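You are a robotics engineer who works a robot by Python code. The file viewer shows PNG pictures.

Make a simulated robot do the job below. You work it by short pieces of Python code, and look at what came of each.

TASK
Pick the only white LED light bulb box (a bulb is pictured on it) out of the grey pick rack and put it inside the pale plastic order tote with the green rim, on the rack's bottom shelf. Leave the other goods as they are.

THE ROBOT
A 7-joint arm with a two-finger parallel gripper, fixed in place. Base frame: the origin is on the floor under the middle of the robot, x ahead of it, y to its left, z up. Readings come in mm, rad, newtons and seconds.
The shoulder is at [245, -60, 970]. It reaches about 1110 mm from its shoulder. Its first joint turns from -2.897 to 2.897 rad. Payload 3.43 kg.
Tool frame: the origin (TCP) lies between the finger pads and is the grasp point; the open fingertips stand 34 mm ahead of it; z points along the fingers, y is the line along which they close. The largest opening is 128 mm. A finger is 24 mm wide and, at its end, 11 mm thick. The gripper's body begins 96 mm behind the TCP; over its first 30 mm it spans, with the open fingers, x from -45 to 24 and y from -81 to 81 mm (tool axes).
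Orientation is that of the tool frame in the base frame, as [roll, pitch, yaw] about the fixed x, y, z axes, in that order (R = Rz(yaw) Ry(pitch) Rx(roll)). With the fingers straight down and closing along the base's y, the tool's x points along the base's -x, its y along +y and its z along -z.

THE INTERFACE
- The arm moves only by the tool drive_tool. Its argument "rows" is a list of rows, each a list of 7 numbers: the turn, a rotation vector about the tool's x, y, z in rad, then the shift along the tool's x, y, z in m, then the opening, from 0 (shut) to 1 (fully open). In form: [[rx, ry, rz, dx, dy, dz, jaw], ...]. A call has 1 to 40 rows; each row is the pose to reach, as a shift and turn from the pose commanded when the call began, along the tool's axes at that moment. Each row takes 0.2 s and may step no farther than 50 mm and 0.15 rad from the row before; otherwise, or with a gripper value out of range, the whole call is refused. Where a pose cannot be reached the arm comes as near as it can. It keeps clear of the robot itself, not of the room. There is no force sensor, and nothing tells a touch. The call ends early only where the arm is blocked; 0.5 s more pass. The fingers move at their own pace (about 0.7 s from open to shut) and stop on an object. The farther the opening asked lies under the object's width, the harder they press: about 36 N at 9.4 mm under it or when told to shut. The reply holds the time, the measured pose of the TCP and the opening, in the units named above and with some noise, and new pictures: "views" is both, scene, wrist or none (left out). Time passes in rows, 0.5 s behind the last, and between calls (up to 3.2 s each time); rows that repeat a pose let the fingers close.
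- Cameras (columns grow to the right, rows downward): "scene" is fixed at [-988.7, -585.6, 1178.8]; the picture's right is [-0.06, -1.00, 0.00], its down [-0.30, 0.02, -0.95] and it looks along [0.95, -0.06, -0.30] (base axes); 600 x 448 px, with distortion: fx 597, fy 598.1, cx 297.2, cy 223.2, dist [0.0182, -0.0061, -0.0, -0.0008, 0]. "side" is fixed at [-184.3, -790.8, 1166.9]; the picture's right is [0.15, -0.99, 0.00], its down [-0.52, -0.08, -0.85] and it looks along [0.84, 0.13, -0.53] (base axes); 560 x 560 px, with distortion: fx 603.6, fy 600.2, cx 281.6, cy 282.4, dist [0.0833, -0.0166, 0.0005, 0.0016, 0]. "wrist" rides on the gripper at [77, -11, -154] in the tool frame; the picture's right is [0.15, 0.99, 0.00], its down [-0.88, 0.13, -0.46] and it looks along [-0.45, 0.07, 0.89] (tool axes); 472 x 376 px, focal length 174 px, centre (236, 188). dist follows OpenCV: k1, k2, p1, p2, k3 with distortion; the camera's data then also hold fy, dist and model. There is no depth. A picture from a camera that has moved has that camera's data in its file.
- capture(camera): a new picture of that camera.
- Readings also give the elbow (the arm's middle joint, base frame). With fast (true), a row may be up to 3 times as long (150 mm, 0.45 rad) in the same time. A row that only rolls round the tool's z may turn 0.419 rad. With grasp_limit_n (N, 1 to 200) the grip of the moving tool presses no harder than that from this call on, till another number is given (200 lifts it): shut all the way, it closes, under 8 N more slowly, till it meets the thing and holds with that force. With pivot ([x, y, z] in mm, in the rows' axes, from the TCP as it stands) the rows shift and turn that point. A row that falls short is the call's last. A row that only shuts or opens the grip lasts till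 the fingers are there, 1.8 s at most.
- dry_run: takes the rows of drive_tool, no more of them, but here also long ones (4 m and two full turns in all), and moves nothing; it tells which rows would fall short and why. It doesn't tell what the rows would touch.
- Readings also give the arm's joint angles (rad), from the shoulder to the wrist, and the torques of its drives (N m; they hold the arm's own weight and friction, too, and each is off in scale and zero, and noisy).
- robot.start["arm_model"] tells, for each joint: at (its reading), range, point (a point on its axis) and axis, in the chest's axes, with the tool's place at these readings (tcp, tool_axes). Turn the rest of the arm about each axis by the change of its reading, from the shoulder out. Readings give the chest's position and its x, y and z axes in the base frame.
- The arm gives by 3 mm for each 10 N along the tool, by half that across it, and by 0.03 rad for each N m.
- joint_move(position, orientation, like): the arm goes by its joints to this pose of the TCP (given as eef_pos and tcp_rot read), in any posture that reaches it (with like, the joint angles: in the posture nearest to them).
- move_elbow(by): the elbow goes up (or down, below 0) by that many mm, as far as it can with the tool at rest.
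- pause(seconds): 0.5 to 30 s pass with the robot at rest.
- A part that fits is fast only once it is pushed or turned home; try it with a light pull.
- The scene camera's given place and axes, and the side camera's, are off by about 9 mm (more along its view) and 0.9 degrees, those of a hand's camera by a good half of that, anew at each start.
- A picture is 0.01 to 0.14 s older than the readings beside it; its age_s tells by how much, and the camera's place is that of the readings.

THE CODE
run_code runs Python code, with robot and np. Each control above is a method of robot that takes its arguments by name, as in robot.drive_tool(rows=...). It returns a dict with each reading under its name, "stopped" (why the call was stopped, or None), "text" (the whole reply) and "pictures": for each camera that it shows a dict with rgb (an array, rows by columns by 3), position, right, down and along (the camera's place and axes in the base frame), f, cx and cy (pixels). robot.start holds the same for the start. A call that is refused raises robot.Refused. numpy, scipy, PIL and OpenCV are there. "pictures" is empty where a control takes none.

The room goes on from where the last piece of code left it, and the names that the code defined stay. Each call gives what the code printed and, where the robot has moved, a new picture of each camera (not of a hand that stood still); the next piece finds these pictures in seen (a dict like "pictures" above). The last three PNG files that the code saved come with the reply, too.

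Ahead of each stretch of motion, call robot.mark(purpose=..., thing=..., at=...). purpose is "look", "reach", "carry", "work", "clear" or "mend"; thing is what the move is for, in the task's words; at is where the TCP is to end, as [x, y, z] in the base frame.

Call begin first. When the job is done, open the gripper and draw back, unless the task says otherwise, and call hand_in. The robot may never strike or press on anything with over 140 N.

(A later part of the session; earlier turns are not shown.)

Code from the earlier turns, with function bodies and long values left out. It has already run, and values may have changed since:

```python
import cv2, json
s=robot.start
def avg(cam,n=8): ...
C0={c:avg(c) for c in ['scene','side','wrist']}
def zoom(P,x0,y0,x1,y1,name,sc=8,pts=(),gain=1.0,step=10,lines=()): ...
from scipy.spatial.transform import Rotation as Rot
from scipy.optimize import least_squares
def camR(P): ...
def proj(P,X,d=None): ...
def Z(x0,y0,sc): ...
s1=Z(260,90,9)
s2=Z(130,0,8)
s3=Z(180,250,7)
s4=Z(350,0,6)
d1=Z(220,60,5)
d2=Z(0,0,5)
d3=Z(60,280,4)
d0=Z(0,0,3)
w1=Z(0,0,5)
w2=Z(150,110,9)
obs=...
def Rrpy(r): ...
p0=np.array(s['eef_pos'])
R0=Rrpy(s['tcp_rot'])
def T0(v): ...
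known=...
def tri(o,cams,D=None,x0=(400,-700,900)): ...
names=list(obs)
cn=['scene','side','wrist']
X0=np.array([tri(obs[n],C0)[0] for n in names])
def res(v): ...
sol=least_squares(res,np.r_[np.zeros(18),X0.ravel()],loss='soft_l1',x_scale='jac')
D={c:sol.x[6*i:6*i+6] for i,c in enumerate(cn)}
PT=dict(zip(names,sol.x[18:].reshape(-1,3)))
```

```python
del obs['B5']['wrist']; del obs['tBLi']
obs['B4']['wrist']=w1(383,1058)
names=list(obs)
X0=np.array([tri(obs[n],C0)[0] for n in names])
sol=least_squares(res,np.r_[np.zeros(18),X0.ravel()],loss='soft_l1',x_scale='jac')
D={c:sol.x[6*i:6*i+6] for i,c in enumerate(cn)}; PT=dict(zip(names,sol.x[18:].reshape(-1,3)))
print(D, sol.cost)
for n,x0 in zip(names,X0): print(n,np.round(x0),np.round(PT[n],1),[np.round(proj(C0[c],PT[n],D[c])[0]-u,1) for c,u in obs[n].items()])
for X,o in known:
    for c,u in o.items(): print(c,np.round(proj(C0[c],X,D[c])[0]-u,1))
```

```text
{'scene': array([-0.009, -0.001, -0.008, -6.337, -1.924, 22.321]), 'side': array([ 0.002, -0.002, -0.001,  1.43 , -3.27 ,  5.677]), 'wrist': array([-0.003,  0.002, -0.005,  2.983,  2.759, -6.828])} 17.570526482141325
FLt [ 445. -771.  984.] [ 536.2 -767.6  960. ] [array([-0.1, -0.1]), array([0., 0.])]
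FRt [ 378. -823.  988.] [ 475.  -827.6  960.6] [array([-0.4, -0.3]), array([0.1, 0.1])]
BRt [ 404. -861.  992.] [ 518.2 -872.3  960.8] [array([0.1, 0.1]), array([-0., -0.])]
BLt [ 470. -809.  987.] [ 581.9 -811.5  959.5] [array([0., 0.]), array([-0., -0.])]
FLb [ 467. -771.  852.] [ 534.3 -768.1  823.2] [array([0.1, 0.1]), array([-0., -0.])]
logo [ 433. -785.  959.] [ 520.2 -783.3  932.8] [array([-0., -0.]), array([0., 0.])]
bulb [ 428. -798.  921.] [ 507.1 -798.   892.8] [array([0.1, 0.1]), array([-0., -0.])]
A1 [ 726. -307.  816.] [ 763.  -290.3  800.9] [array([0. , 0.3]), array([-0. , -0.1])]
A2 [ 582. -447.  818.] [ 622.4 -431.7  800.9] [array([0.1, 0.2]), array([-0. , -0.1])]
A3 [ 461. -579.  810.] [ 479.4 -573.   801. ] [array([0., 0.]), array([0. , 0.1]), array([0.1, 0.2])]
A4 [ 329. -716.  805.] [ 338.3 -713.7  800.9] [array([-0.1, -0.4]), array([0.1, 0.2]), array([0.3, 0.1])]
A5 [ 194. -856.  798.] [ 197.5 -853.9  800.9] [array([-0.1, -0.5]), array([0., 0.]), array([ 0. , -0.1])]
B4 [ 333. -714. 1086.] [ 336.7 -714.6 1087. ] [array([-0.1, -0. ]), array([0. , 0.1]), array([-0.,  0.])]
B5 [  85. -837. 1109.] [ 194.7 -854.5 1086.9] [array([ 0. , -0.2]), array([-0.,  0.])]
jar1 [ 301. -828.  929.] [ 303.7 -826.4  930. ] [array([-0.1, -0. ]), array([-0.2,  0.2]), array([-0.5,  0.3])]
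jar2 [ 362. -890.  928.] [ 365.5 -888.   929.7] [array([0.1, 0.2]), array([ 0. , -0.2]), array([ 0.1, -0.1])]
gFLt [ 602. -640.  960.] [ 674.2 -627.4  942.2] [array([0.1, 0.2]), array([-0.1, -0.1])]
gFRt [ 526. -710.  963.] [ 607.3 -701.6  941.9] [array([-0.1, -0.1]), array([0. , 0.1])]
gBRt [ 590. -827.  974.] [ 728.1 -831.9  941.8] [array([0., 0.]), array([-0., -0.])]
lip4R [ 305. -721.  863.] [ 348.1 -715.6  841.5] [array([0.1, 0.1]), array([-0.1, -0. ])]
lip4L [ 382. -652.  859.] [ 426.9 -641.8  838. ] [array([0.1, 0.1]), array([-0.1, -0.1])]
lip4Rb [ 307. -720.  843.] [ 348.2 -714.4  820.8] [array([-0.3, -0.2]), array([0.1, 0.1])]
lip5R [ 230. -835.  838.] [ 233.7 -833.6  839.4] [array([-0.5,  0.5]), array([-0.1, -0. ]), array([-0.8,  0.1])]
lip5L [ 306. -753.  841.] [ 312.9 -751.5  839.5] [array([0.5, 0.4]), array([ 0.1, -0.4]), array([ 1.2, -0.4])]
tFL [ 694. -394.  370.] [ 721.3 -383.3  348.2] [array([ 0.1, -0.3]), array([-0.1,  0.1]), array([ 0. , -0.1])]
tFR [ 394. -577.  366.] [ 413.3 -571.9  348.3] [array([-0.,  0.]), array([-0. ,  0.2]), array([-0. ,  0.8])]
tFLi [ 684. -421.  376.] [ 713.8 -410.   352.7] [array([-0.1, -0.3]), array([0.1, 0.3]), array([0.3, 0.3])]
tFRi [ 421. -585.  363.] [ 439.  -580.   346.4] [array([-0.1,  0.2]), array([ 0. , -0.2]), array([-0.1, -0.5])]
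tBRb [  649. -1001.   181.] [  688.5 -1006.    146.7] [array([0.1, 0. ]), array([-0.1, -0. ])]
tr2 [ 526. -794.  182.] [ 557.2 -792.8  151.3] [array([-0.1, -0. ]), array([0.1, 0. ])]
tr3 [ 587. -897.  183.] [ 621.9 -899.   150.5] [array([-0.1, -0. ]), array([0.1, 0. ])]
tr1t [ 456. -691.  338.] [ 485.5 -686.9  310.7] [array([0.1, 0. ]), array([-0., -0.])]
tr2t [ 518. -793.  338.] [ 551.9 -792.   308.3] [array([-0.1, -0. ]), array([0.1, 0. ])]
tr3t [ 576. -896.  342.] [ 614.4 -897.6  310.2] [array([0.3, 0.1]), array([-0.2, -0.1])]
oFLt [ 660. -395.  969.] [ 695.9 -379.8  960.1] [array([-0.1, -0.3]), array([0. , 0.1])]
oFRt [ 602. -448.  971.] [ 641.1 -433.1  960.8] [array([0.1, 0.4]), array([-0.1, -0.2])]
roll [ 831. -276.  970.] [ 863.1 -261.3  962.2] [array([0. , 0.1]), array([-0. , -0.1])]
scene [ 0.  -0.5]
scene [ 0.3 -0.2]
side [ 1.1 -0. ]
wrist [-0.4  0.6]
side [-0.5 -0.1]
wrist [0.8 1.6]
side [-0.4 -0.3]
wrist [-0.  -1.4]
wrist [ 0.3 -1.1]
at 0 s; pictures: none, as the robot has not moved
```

```python
am=s['arm_model']; Cp=np.array(s['chest position']); CR=np.array(s['chest axes']).T
JA=np.array(am['axis']); JA/=np.linalg.norm(JA,axis=1)[:,None]; JP=np.array(am['point']); q0=np.array(am['at']); RG=np.array(am['range'])
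def orth(M):
    U,_,V=np.linalg.svd(M); return U@V
CR=orth(CR); TR=orth(np.array(am['tool_axes']).T)
def fk(q):
    R=np.eye(3); t=np.zeros(3); pts=[]; ax=[]
    for i in range(7):
        pts.append(R@JP[i]+t); ax.append(R@JA[i])
        Ri=Rot.from_rotvec(JA[i]*(q[i]-q0[i])).as_matrix()
        t=t+R@(JP[i]-Ri@JP[i]); R=R@Ri
    return Cp+CR@(R@np.array(am['tcp'])+t), CR@R@TR, Cp+np.array(pts)@CR.T, np.array(ax)@CR.T
print(fk(q0)[:3])
uL=PT['A1']-PT['A5']; uL[2]=0; uL/=np.linalg.norm(uL); nI=np.array([uL[1],-uL[0],0]); O=np.r_[PT['A4'][:2],0]; RK=np.c_[nI,uL,[0,0,1]]
toR=lambda X:(np.array(X)-O)@RK
toB=lambda v:O+np.array(v,float)@RK.T
for n in names: print(n,np.round(toR(PT[n]),1))
def ray(P,u,d=None):
    R=camR(P); t=np.array(P['position'],float)
    if d is not None: t=t+R@d[3:]; R=R@Rot.from_rotvec(d[:3]).as_matrix()
    K=np.array([[P['f'],0,P['cx']],[0,P.get('fy',P['f']),P['cy']],[0,0,1]])
    xy=cv2.undistortPoints(np.array([[[u[0]+.5,u[1]+.5]]],float),K,np.array(P.get('dist',np.zeros(5)),float))[0,0]
    return t,R@np.r_[xy,1]
def onz(P,u,z,d=None):
    t,v=ray(P,u,d); return t+v*(z-t[2])/v[2]
def ond(P,u,dd,d=None):
    t,v=ray(P,u,d); return t+v*(dd-(t-O)@nI)/(v@nI)
print('beam bottom', toR(ond(C0['side'],d1(1000,88),8,D['side'])), toR(ond(C0['scene'],s4(600,530),8,D['scene'])), toR(ond(C0['scene'],s1(200,945),8,D['scene'])))
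print('base corner',onz(C0['wrist'],w2(1197,185),0,D['wrist']),onz(C0['wrist'],w2(1330,205),100,D['wrist']))
for nm,u in dict(BL=s3(1065,146),BR=s3(1574,412),BLi=s3(1058,165),BRi=s3(1515,408)).items(): print(nm,onz(C0['scene'],u,348,D['scene']))
print('post',onz(C0['side'],d0(50,1272),0,D['side']),onz(C0['side'],d0(150,1232),0,D['side']))
def ik(p,R,qs,w=0.0,qref=None):
    qref=qs if qref is None else qref
    def f(q):
        a,b,_,_=fk(q); return np.r_[(a-p),Rot.from_matrix(R.T@b).as_rotvec()*300,w*(q-qref)]
    r=least_squares(f,np.clip(qs,RG[:,0]+1e-4,RG[:,1]-1e-4),bounds=(RG[:,0],RG[:,1])); return r.x,np.linalg.norm(r.fun[:6])
def Rt(pitch,yaw=0,roll=0):
    # camera on top at roll 0; pitch down from horizontal, yaw left of the rack normal (deg)
    B=np.c_[[0,0,1],[0,-1,0],[1,0,0]].astype(float)
    return RK@Rot.from_euler('ZY',[yaw,pitch],degrees=True).as_matrix()@B@Rot.from_euler('z',roll,degrees=True).as_matrix()
for nm,p,R in [('pre',toB([-55,59,905]),Rt(0)),('grasp',toB([205,59,905]),Rt(0)),('pre15',toB([-55,59,905]),Rt(15)),('grasp15',toB([205,59,905]),Rt(15)),('preU',toB([-55,59,915]),Rt(15,0,180)),('graspU',toB([205,59,915]),Rt(15,0,180)),('tote',np.array([637,-592,192.]),Rt(90,-13))]:
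    for j7 in (-2.8,0,2.8):
        for j3 in (-.8,0,.8):
            qs=q0.copy(); qs[6]=j7; qs[2]=j3; qs[5]=0
            q,e=ik(p,R,qs,0.5)
            if e<2: print(nm,np.round(q,2),np.round(toR(fk(q)[2][3])))
```

```text
(array([ 287.579, -573.707, 1063.858]), array([[-1.   , -0.   ,  0.012],
       [-0.   ,  1.   , -0.001],
       [-0.012, -0.001, -1.   ]]), array([[ 245.415,  -60.087,  820.56 ],
       [ 245.355,  -60.002,  970.575],
       [ 250.787,  -83.815, 1105.111],
       [ 264.269, -180.044, 1411.746],
       [ 271.478, -493.337, 1343.911],
       [ 284.592, -573.432, 1314.822],
       [ 285.44 , -573.525, 1244.804]]))
FLt [177.9 102.2 960. ]
FRt [177.2  16.5 960.6]
BRt [239.4  15.5 960.8]
BLt [241.3 103.4 959.5]
FLb [176.9 100.4 823.2]
logo [177.7  79.7 932.8]
bulb [178.9  60.1 892.8]
A1 [ -0.1 599.7 800.9]
A2 [  0.9 400.3 800.9]
A3 [ -0.  199.3 801. ]
A4 [  0.    0.  800.9]
A5 [  -0.1 -198.7  800.9]
B4 [  -0.4   -1.8 1087. ]
B5 [  -1.7 -201.1 1086.9]
jar1 [  55.4 -104.1  930. ]
jar2 [ 142.6 -103.8  929.7]
gFLt [176.  298.8 942.2]
gFRt [181.3 199.1 941.9]
gBRt [358.9 192.7 941.8]
lip4R [  8.3   5.6 841.5]
lip4L [ 11.7 113.5 838. ]
lip4Rb [  7.5   6.5 820.8]
lip5R [  11.1 -158.7  839.4]
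lip5L [  8.9 -44.7 839.5]
tFL [ 36.4 504.4 348.2]
tFR [-47.4 153.2 348.3]
tFLi [ 50.  480.4 352.7]
tFRi [-23.6 165.7 346.4]
tBRb [454.3  41.7 146.7]
tr2 [210.6  99.2 151.3]
tr3 [331.5  70.1 150.5]
tr1t [ 85.  123.2 310.7]
tr2t [206.3  96.  308.3]
tr3t [325.2  65.7 310.2]
oFLt [ 15.9 489.  960.1]
oFRt [ 15.  412.5 960.8]
roll [ 50.  691.1 962.2]
beam bottom [   8.    -137.62  1068.622] [   8.    -294.986 1068.225] [  8.    126.863 785.559]
base corner [ 363.888 -240.873    0.   ] [ 351.239 -174.202  100.   ]
BL [ 995.212 -827.772  348.   ]
BR [  684.663 -1018.277   348.   ]
BLi [ 970.782 -821.41   348.   ]
BRi [ 689.679 -992.999  348.   ]
post [868.493  77.731   0.   ] [926.59   16.271   0.   ]
pre [ 2.12  0.91  0.18  2.34 -1.47 -0.36  1.47] [-432.   24. 1219.]
pre [ 2.21  0.92  0.29  2.34 -1.37 -0.35  1.47] [-459.   14. 1214.]
pre [ 2.46  1.03  0.64  2.35 -1.07 -0.33  1.45] [-546.  -12. 1177.]
pre [ 2.12  0.91  0.18  2.34 -1.47 -0.36  1.47] [-432.   24. 1219.]
pre [ 2.18  0.92  0.26  2.34 -1.4  -0.35  1.47] [-451.   17. 1216.]
pre [ 2.42  1.01  0.58  2.35 -1.12 -0.33  1.45] [-531.   -8. 1186.]
grasp [ 0.57  1.56 -1.49  1.82 -0.37 -1.6  -2.02] [-75. 454. 970.]
grasp [ 0.56  1.55 -1.45  1.83 -0.22 -1.6  -1.92] [-75. 456. 975.]
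grasp [ 0.56  1.53 -1.4   1.83 -0.08 -1.6  -1.82] [-75. 457. 980.]
grasp [ 1.7   0.96  0.26  1.77 -1.   -0.65  2.1 ] [-276.   89. 1198.]
grasp [ 1.96  1.09  0.69  1.8  -0.76 -0.52  1.92] [-341.   20. 1152.]
grasp [ 2.14  1.31  1.06  1.81 -0.49 -0.43  1.72] [-398.  -32. 1069.]
grasp [ 1.41  0.94 -0.19  1.74 -1.22 -0.79  2.25] [-214.  162. 1206.]
grasp [ 1.63  0.95  0.15  1.76 -1.05 -0.68  2.14] [-261.  106. 1203.]
grasp [ 1.84  1.02  0.49  1.78 -0.88 -0.58  2.01] [-312.   51. 1178.]
pre15 [ 1.78  0.67 -0.24  2.34 -1.38 -0.35  1.83] [-365.  128. 1304.]
pre15 [ 2.05  0.66  0.12  2.35 -1.16 -0.34  1.82] [-430.  101. 1306.]
pre15 [ 2.36  0.73  0.55  2.35 -0.89 -0.32  1.81] [-508.   66. 1287.]
pre15 [ 1.76  0.67 -0.27  2.34 -1.4  -0.35  1.83] [-360.  130. 1303.]
pre15 [ 2.02  0.66  0.08  2.35 -1.18 -0.34  1.82] [-423.  104. 1307.]
pre15 [ 2.32  0.71  0.49  2.35 -0.93 -0.33  1.81] [-496.   71. 1292.]
grasp15 [ 1.59  0.79  0.16  1.79 -0.72 -0.46  2.43] [-280.  145. 1262.]
grasp15 [ 1.89  0.89  0.62  1.8  -0.47 -0.39  2.26] [-337.   73. 1232.]
grasp15 [ 2.11  1.1   1.06  1.82 -0.17 -0.34  2.05] [-392.    2. 1158.]
grasp15 [ 1.31  0.8  -0.28  1.77 -0.92 -0.56  2.57] [-227.  210. 1261.]
grasp15 [ 1.55  0.79  0.09  1.79 -0.75 -0.48  2.45] [-272.  155. 1263.]
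grasp15 [ 1.8   0.84  0.47  1.8  -0.56 -0.41  2.32] [-318.   97. 1246.]
preU [ 1.76  0.64 -0.26  2.34 -1.38 -0.35 -1.28] [-366.  137. 1311.]
preU [ 2.04  0.63  0.11  2.35 -1.16 -0.33 -1.29] [-429.  111. 1314.]
preU [ 2.35  0.7   0.54  2.35 -0.9  -0.32 -1.31] [-506.   76. 1297.]
preU [ 1.74  0.65 -0.28  2.34 -1.39 -0.35 -1.28] [-362.  139. 1311.]
preU [ 2.01  0.63  0.07  2.35 -1.19 -0.33 -1.29] [-423.  113. 1315.]
preU [ 2.31  0.68  0.48  2.35 -0.94 -0.32 -1.31] [-495.   81. 1301.]
preU [ 1.98  0.63  0.03  2.35 -1.21 -0.33 -1.29] [-417.  116. 1315.]
preU [ 2.27  0.67  0.42  2.35 -0.97 -0.32 -1.3 ] [-485.   86. 1305.]
graspU [ 1.55  0.77  0.09  1.79 -0.74 -0.47 -0.68] [-275.  159. 1270.]
graspU [ 1.84  0.84  0.54  1.8  -0.52 -0.39 -0.83] [-329.   91. 1248.]
graspU [ 2.08  1.03  0.98  1.81 -0.23 -0.33 -1.03] [-384.   19. 1185.]
graspU [ 1.27  0.79 -0.34  1.77 -0.94 -0.56 -0.54] [-225.  221. 1265.]
graspU [ 1.52  0.77  0.04  1.78 -0.77 -0.48 -0.66] [-270.  166. 1270.]
graspU [ 1.76  0.81  0.42  1.8  -0.58 -0.41 -0.79] [-315.  110. 1257.]
graspU [ 1.02  0.88 -0.74  1.74 -1.13 -0.68 -0.41] [-174.  281. 1236.]
graspU [ 1.24  0.79 -0.38  1.76 -0.96 -0.57 -0.53] [-220.  227. 1263.]
graspU [ 1.49  0.76 -0.    1.78 -0.78 -0.48 -0.65] [-265.  173. 1271.]
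tote [ 0.89  1.97 -0.21  0.59 -0.23  0.56 -2.81] [-128.  344.  755.]
tote [ 0.92  1.96 -0.07  0.61 -0.07  0.57 -2.98] [-127.  338.  759.]
tote [ 0.93  1.96 -0.05  0.61 -0.06  0.57 -3.  ] [-127.  338.  759.]
tote [1.01 2.03 0.5  0.47 0.52 0.52 2.63] [-142.  327.  736.]
tote [1.01 2.06 0.6  0.41 0.6  0.51 2.51] [-146.  333.  727.]
tote [ 0.86  2.03 -0.51  0.47 -0.53  0.52 -2.46] [-139.  347.  736.]
tote [0.97 1.97 0.18 0.59 0.2  0.57 3.  ] [-130.  328.  756.]
tote [0.97 1.97 0.18 0.59 0.2  0.57 3.  ] [-130.  328.  756.]
tote [0.98 1.97 0.22 0.58 0.24 0.56 2.96] [-131.  327.  755.]
at 0 s; pictures: none, as the robot has not moved
```

```python
cmd={'p':p0.copy(),'R':R0.copy()}
def mkrows(poses):
    rows=[];prev=np.zeros(3)
    for p,R,j in poses:
        rv=Rot.from_matrix(cmd['R'].T@R).as_rotvec(); a=np.linalg.norm(rv)
        if a>1e-6:
            alt=rv/a*(a-2*np.pi)
            if np.linalg.norm(alt-prev)<np.linalg.norm(rv-prev): rv=alt
        prev=rv
        rows.append([float(x) for x in np.r_[rv,cmd['R'].T@(p-cmd['p'])/1000,j]])
    return rows
def steps(poses):
    P=[(cmd['p'],cmd['R'],0)]+list(poses)
    return np.array([[np.linalg.norm(b[0]-a[0]),Rot.from_matrix(a[1].T@b[1]).magnitude()] for a,b in zip(P,P[1:])])
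def retime(fn,vmax=35,wmax=0.135,ramp=3):
    S=np.linspace(0,1,400); Q=[fn(x) for x in S]
    c=np.r_[0,np.cumsum([max(np.linalg.norm(b[0]-a[0])/vmax,Rot.from_matrix(a[1].T@b[1]).magnitude()/wmax) for a,b in zip(Q,Q[1:])])]
    n=int(np.ceil(c[-1]+ramp-1)); v=np.array([min(1,(i+.5)/ramp,(n-i-.5)/ramp) for i in range(n)]) 
    while v.sum()<c[-1]:
        n+=1; v=np.array([min(1,(i+.5)/ramp,(n-i-.5)/ramp) for i in range(n)])
    t=np.cumsum(v)/v.sum()*c[-1]
    return [fn(x) for x in np.interp(t,c,S)]
def bez(P,t):
    P=[np.array(p,float) for p in P]
    while len(P)>1: P=[a*(1-t)+b*t for a,b in zip(P,P[1:])]
    return P[0]
HP=np.array([[x,y,z] for x in(-12,12) for y in(-76,76) for z in (34,)]+[[x,y,z] for x in(-45,24) for y in(-81,81) for z in(-96,-126)]+[[x,y,z] for x in(105,) for y in(-40,20) for z in(-135,-185)]+[[50*np.cos(a),50*np.sin(a),z] for a in np.arange(8)*np.pi/4 for z in (-180,-250)])
def boxdist(X,lo,hi):
    return np.linalg.norm(np.maximum(0,np.maximum(np.array(lo)-X,X-np.array(hi))),axis=1).min()
OBS={'up':([0,-500,1068],[500,800,1500]),'mid':([0,-500,785],[500,800,842]),'jar':([10,-150,820],[190,-60,932]),'gauze':([175,192,820],[360,300,943])}
def sim(poses,q,extra=None):
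    for p,R,j in poses:
        q,e=ik(p,R,q,1.0); pts=fk(q)[2]
        H=HP if extra is None else np.r_[HP,extra]
        X=toR(p+H@R.T); arm=toR(np.r_[np.linspace(pts[3],pts[4],15),np.linspace(pts[4],pts[5],4)])
        print(np.round(toR(p)),np.round(q,2),round(e,1),'elb',np.round(toR(pts[3])),{k:round(boxdist(X,*v)) for k,v in OBS.items()},'arm',round(min(boxdist(arm,*OBS['up']),boxdist(arm,*OBS['mid']))))
    return q
dR=Rot.from_matrix(Rt(90,0,-225).T@R0).as_rotvec(); print(dR)
a0=toR(p0)
def f1(t):
    return toB(bez([a0,[-140,70,1010],[-130,59,935],[10,59,922]],t)), Rt(90-82*t,0,-225*(1-t))@Rot.from_rotvec(dR*(1-t)).as_matrix(), 1.0
P1=retime(f1,wmax=0.138); print(len(P1),steps(P1).max(0))
q1=sim(P1,q0)
print(robot.dry_run(rows=mkrows(P1))['text'])
```

```text
[ 0.001  0.001 -0.003]
34 [12.135  0.135]
[-125.   73. 1059.] [ 1.32  0.18 -0.18  1.75 -0.1   1.21 -1.39] 0.0 elb [-427.  327. 1411.] {'up': 37, 'mid': 194, 'jar': 147, 'gauze': 302} arm 127
[-126.   73. 1057.] [ 1.34  0.17 -0.17  1.76 -0.13  1.18 -1.31] 0.0 elb [-432.  327. 1413.] {'up': 42, 'mid': 194, 'jar': 146, 'gauze': 306} arm 134
[-127.   72. 1052.] [ 1.38  0.16 -0.16  1.79 -0.17  1.13 -1.19] 0.0 elb [-439.  328. 1414.] {'up': 51, 'mid': 194, 'jar': 144, 'gauze': 313} arm 144
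[-128.   72. 1047.] [ 1.41  0.14 -0.15  1.83 -0.21  1.08 -1.05] 0.0 elb [-446.  329. 1416.] {'up': 63, 'mid': 194, 'jar': 143, 'gauze': 322} arm 157
[-129.   71. 1042.] [ 1.44  0.13 -0.14  1.86 -0.25  1.02 -0.91] 0.0 elb [-452.  330. 1417.] {'up': 75, 'mid': 193, 'jar': 143, 'gauze': 322} arm 169
[-130.   71. 1037.] [ 1.46  0.12 -0.14  1.9  -0.29  0.96 -0.78] 0.0 elb [-458.  332. 1418.] {'up': 89, 'mid': 193, 'jar': 143, 'gauze': 311} arm 181
[-130.   71. 1031.] [ 1.48  0.11 -0.14  1.93 -0.33  0.9  -0.65] 0.0 elb [-462.  333. 1419.] {'up': 103, 'mid': 191, 'jar': 145, 'gauze': 300} arm 193
[-130.   70. 1026.] [ 1.5   0.1  -0.15  1.96 -0.37  0.84 -0.52] 0.0 elb [-466.  333. 1420.] {'up': 113, 'mid': 188, 'jar': 147, 'gauze': 290} arm 204
[-130.   70. 1021.] [ 1.52  0.1  -0.15  2.   -0.4   0.78 -0.4 ] 0.0 elb [-469.  333. 1420.] {'up': 108, 'mid': 182, 'jar': 150, 'gauze': 280} arm 215
[-129.   69. 1015.] [ 1.54  0.1  -0.16  2.03 -0.43  0.72 -0.28] 0.0 elb [-471.  333. 1420.] {'up': 105, 'mid': 176, 'jar': 153, 'gauze': 272} arm 225
[-129.   68. 1009.] [ 1.56  0.1  -0.16  2.06 -0.47  0.66 -0.17] 0.0 elb [-473.  331. 1420.] {'up': 102, 'mid': 172, 'jar': 157, 'gauze': 264} arm 235
[-128.   68. 1004.] [ 1.58  0.1  -0.17  2.09 -0.5   0.6  -0.06] 0.0 elb [-473.  329. 1420.] {'up': 98, 'mid': 169, 'jar': 160, 'gauze': 257} arm 244
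[-126.   67.  998.] [ 1.6   0.11 -0.18  2.12 -0.53  0.54  0.05] 0.0 elb [-473.  327. 1419.] {'up': 92, 'mid': 165, 'jar': 164, 'gauze': 252} arm 253
[-124.   67.  993.] [ 1.61  0.11 -0.18  2.14 -0.57  0.48  0.16] 0.0 elb [-472.  323. 1419.] {'up': 87, 'mid': 162, 'jar': 167, 'gauze': 248} arm 261
[-122.   66.  988.] [ 1.63  0.12 -0.19  2.17 -0.6   0.42  0.27] 0.0 elb [-470.  318. 1418.] {'up': 83, 'mid': 160, 'jar': 171, 'gauze': 246} arm 268
[-119.   65.  982.] [ 1.65  0.14 -0.19  2.19 -0.64  0.36  0.37] 0.0 elb [-467.  312. 1416.] {'up': 79, 'mid': 159, 'jar': 173, 'gauze': 244} arm 275
[-116.   65.  977.] [ 1.67  0.16 -0.2   2.21 -0.68  0.3   0.47] 0.0 elb [-464.  305. 1414.] {'up': 77, 'mid': 158, 'jar': 165, 'gauze': 241} arm 280
[-112.   64.  972.] [ 1.68  0.18 -0.2   2.23 -0.71  0.24  0.57] 0.0 elb [-460.  297. 1412.] {'up': 75, 'mid': 150, 'jar': 155, 'gauze': 239} arm 285
[-108.   64.  967.] [ 1.7   0.2  -0.2   2.25 -0.75  0.18  0.67] 0.0 elb [-456.  288. 1409.] {'up': 75, 'mid': 142, 'jar': 145, 'gauze': 239} arm 289
[-103.   63.  962.] [ 1.72  0.23 -0.2   2.27 -0.79  0.12  0.77] 0.0 elb [-450.  278. 1406.] {'up': 76, 'mid': 133, 'jar': 135, 'gauze': 239} arm 292
[-97.  63. 958.] [ 1.73  0.25 -0.19  2.28 -0.83  0.06  0.86] 0.0 elb [-445.  266. 1401.] {'up': 75, 'mid': 122, 'jar': 125, 'gauze': 241} arm 294
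[-92.  62. 953.] [ 1.75  0.29 -0.19  2.3  -0.87  0.01  0.95] 0.0 elb [-439.  254. 1396.] {'up': 75, 'mid': 111, 'jar': 114, 'gauze': 243} arm 295
[-85.  62. 949.] [ 1.76  0.32 -0.18  2.31 -0.92 -0.05  1.04] 0.0 elb [-433.  241. 1390.] {'up': 76, 'mid': 99, 'jar': 104, 'gauze': 246} arm 295
[-78.  61. 945.] [ 1.78  0.36 -0.17  2.31 -0.96 -0.1   1.13] 0.0 elb [-426.  227. 1383.] {'up': 79, 'mid': 86, 'jar': 93, 'gauze': 248} arm 294
[-70.  61. 941.] [ 1.79  0.4  -0.16  2.32 -1.   -0.15  1.22] 0.0 elb [-419.  212. 1375.] {'up': 82, 'mid': 74, 'jar': 82, 'gauze': 251} arm 292
[-62.  60. 938.] [ 1.8   0.44 -0.14  2.32 -1.05 -0.2   1.3 ] 0.0 elb [-412.  197. 1366.] {'up': 87, 'mid': 63, 'jar': 72, 'gauze': 237} arm 290
[-53.  60. 934.] [ 1.81  0.48 -0.12  2.32 -1.09 -0.25  1.39] 0.0 elb [-405.  182. 1356.] {'up': 93, 'mid': 51, 'jar': 62, 'gauze': 222} arm 287
[-43.  60. 931.] [ 1.82  0.52 -0.1   2.31 -1.13 -0.3   1.47] 0.0 elb [-398.  167. 1345.] {'up': 100, 'mid': 41, 'jar': 53, 'gauze': 206} arm 284
[-33.  59. 929.] [ 1.83  0.57 -0.08  2.3  -1.17 -0.34  1.55] 0.0 elb [-391.  152. 1333.] {'up': 108, 'mid': 37, 'jar': 46, 'gauze': 191} arm 280
[-21.  59. 926.] [ 1.84  0.61 -0.06  2.29 -1.21 -0.38  1.64] 0.0 elb [-384.  138. 1320.] {'up': 116, 'mid': 42, 'jar': 43, 'gauze': 176} arm 276
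[ -9.  59. 924.] [ 1.84  0.66 -0.03  2.27 -1.25 -0.42  1.72] 0.0 elb [-376.  124. 1306.] {'up': 120, 'mid': 50, 'jar': 42, 'gauze': 162} arm 271
[  1.  59. 923.] [ 1.84  0.7  -0.01  2.25 -1.28 -0.45  1.8 ] 0.0 elb [-370.  113. 1294.] {'up': 115, 'mid': 57, 'jar': 42, 'gauze': 150} arm 267
[  8.  59. 922.] [ 1.85  0.72  0.01  2.24 -1.3  -0.47  1.84] 0.0 elb [-366.  107. 1286.] {'up': 112, 'mid': 62, 'jar': 43, 'gauze': 144} arm 264
[ 10.  59. 922.] [ 1.85  0.73  0.01  2.23 -1.3  -0.48  1.85] 0.0 elb [-364.  105. 1284.] {'up': 112, 'mid': 63, 'jar': 43, 'gauze': 142} arm 263
every row is in reach
at 0 s; pictures: scene, wrist, side
```

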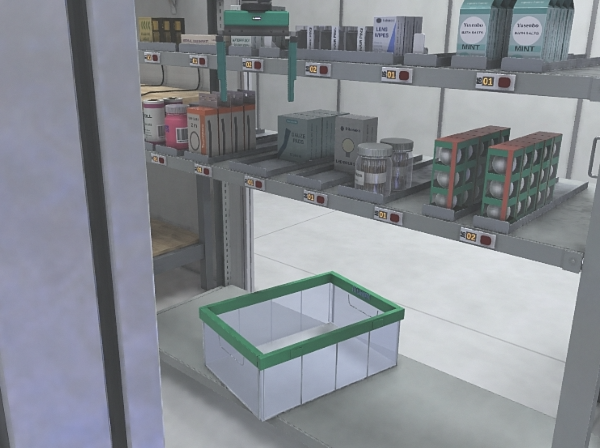

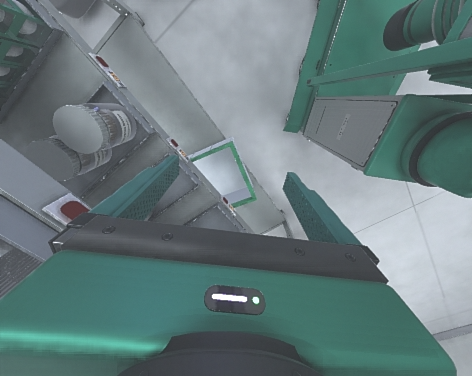

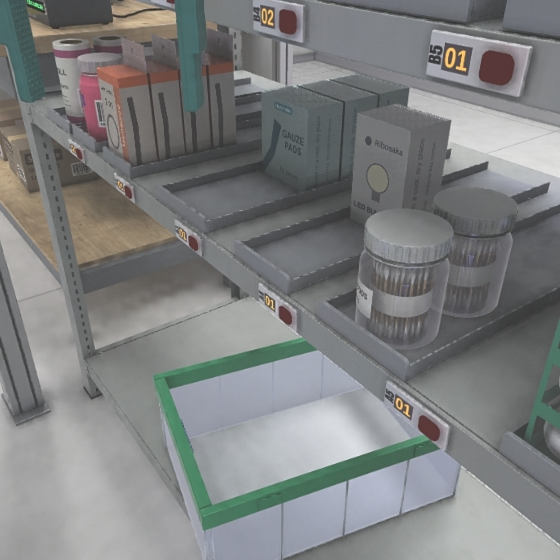

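```python
def go(poses,**k):
    r=robot.drive_tool(rows=mkrows(poses),**k)
    cmd['p'],cmd['R']=poses[-1][0].copy(),poses[-1][1].copy()
    print(r['text']); print('stopped',r['stopped'],'rack',toR(r['eef_pos']),'err',np.array(r['eef_pos'])-cmd['p'],Rot.from_matrix(cmd['R'].T@Rrpy(r['tcp_rot'])).as_rotvec(),'elbow',toR(r['elbow']))
    return r
robot.mark(purpose='reach',thing='white LED light bulb box',at=[float(x) for x in P1[-1][0]])
r1=go(P1)
C1={c:avg(c,6) for c in cn}
zoom(C1['wrist'],60,20,420,300,'a.png',sc=5,gain=1.3)
zoom(C1['side'],0,0,560,420,'b.png',sc=3,gain=1.2,step=20)
zoom(C1['scene'],130,0,430,230,'c.png',sc=6,gain=1.2)
```

```text
time_s: 7.9
eef_pos: [386.5, -679.3, 921.3]
tcp_rot: [3.101, -1.431, -0.751]
finger_gap: 128.0
joint angles: [1.951, 0.726, 0.117, 2.232, -1.255, -0.442, 1.845]
joint torques: [0.35, -33.0, 2.03, -3.04, -4.01, -0.34, -0.1]
elbow: [125.8, -370.9, 1282.5]
joints allow a turn about the tool's z of: [1.047, -4.887]
chest position: [258.5, -0.2, 966.9]
chest axes: [[0.9999, 0.0001, -0.0135], [-0.0001, 1.0, 0.0001], [0.0135, -0.0001, 0.9999]]
stopped None rack [  9.691  58.416 921.3  ] err [-0.632 -0.193 -0.7  ] [-0.005 -0.    -0.005] elbow [-392.779   91.484 1282.5  ]
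at 8 s; pictures: scene, wrist, side, a.png, b.png, c.png
```

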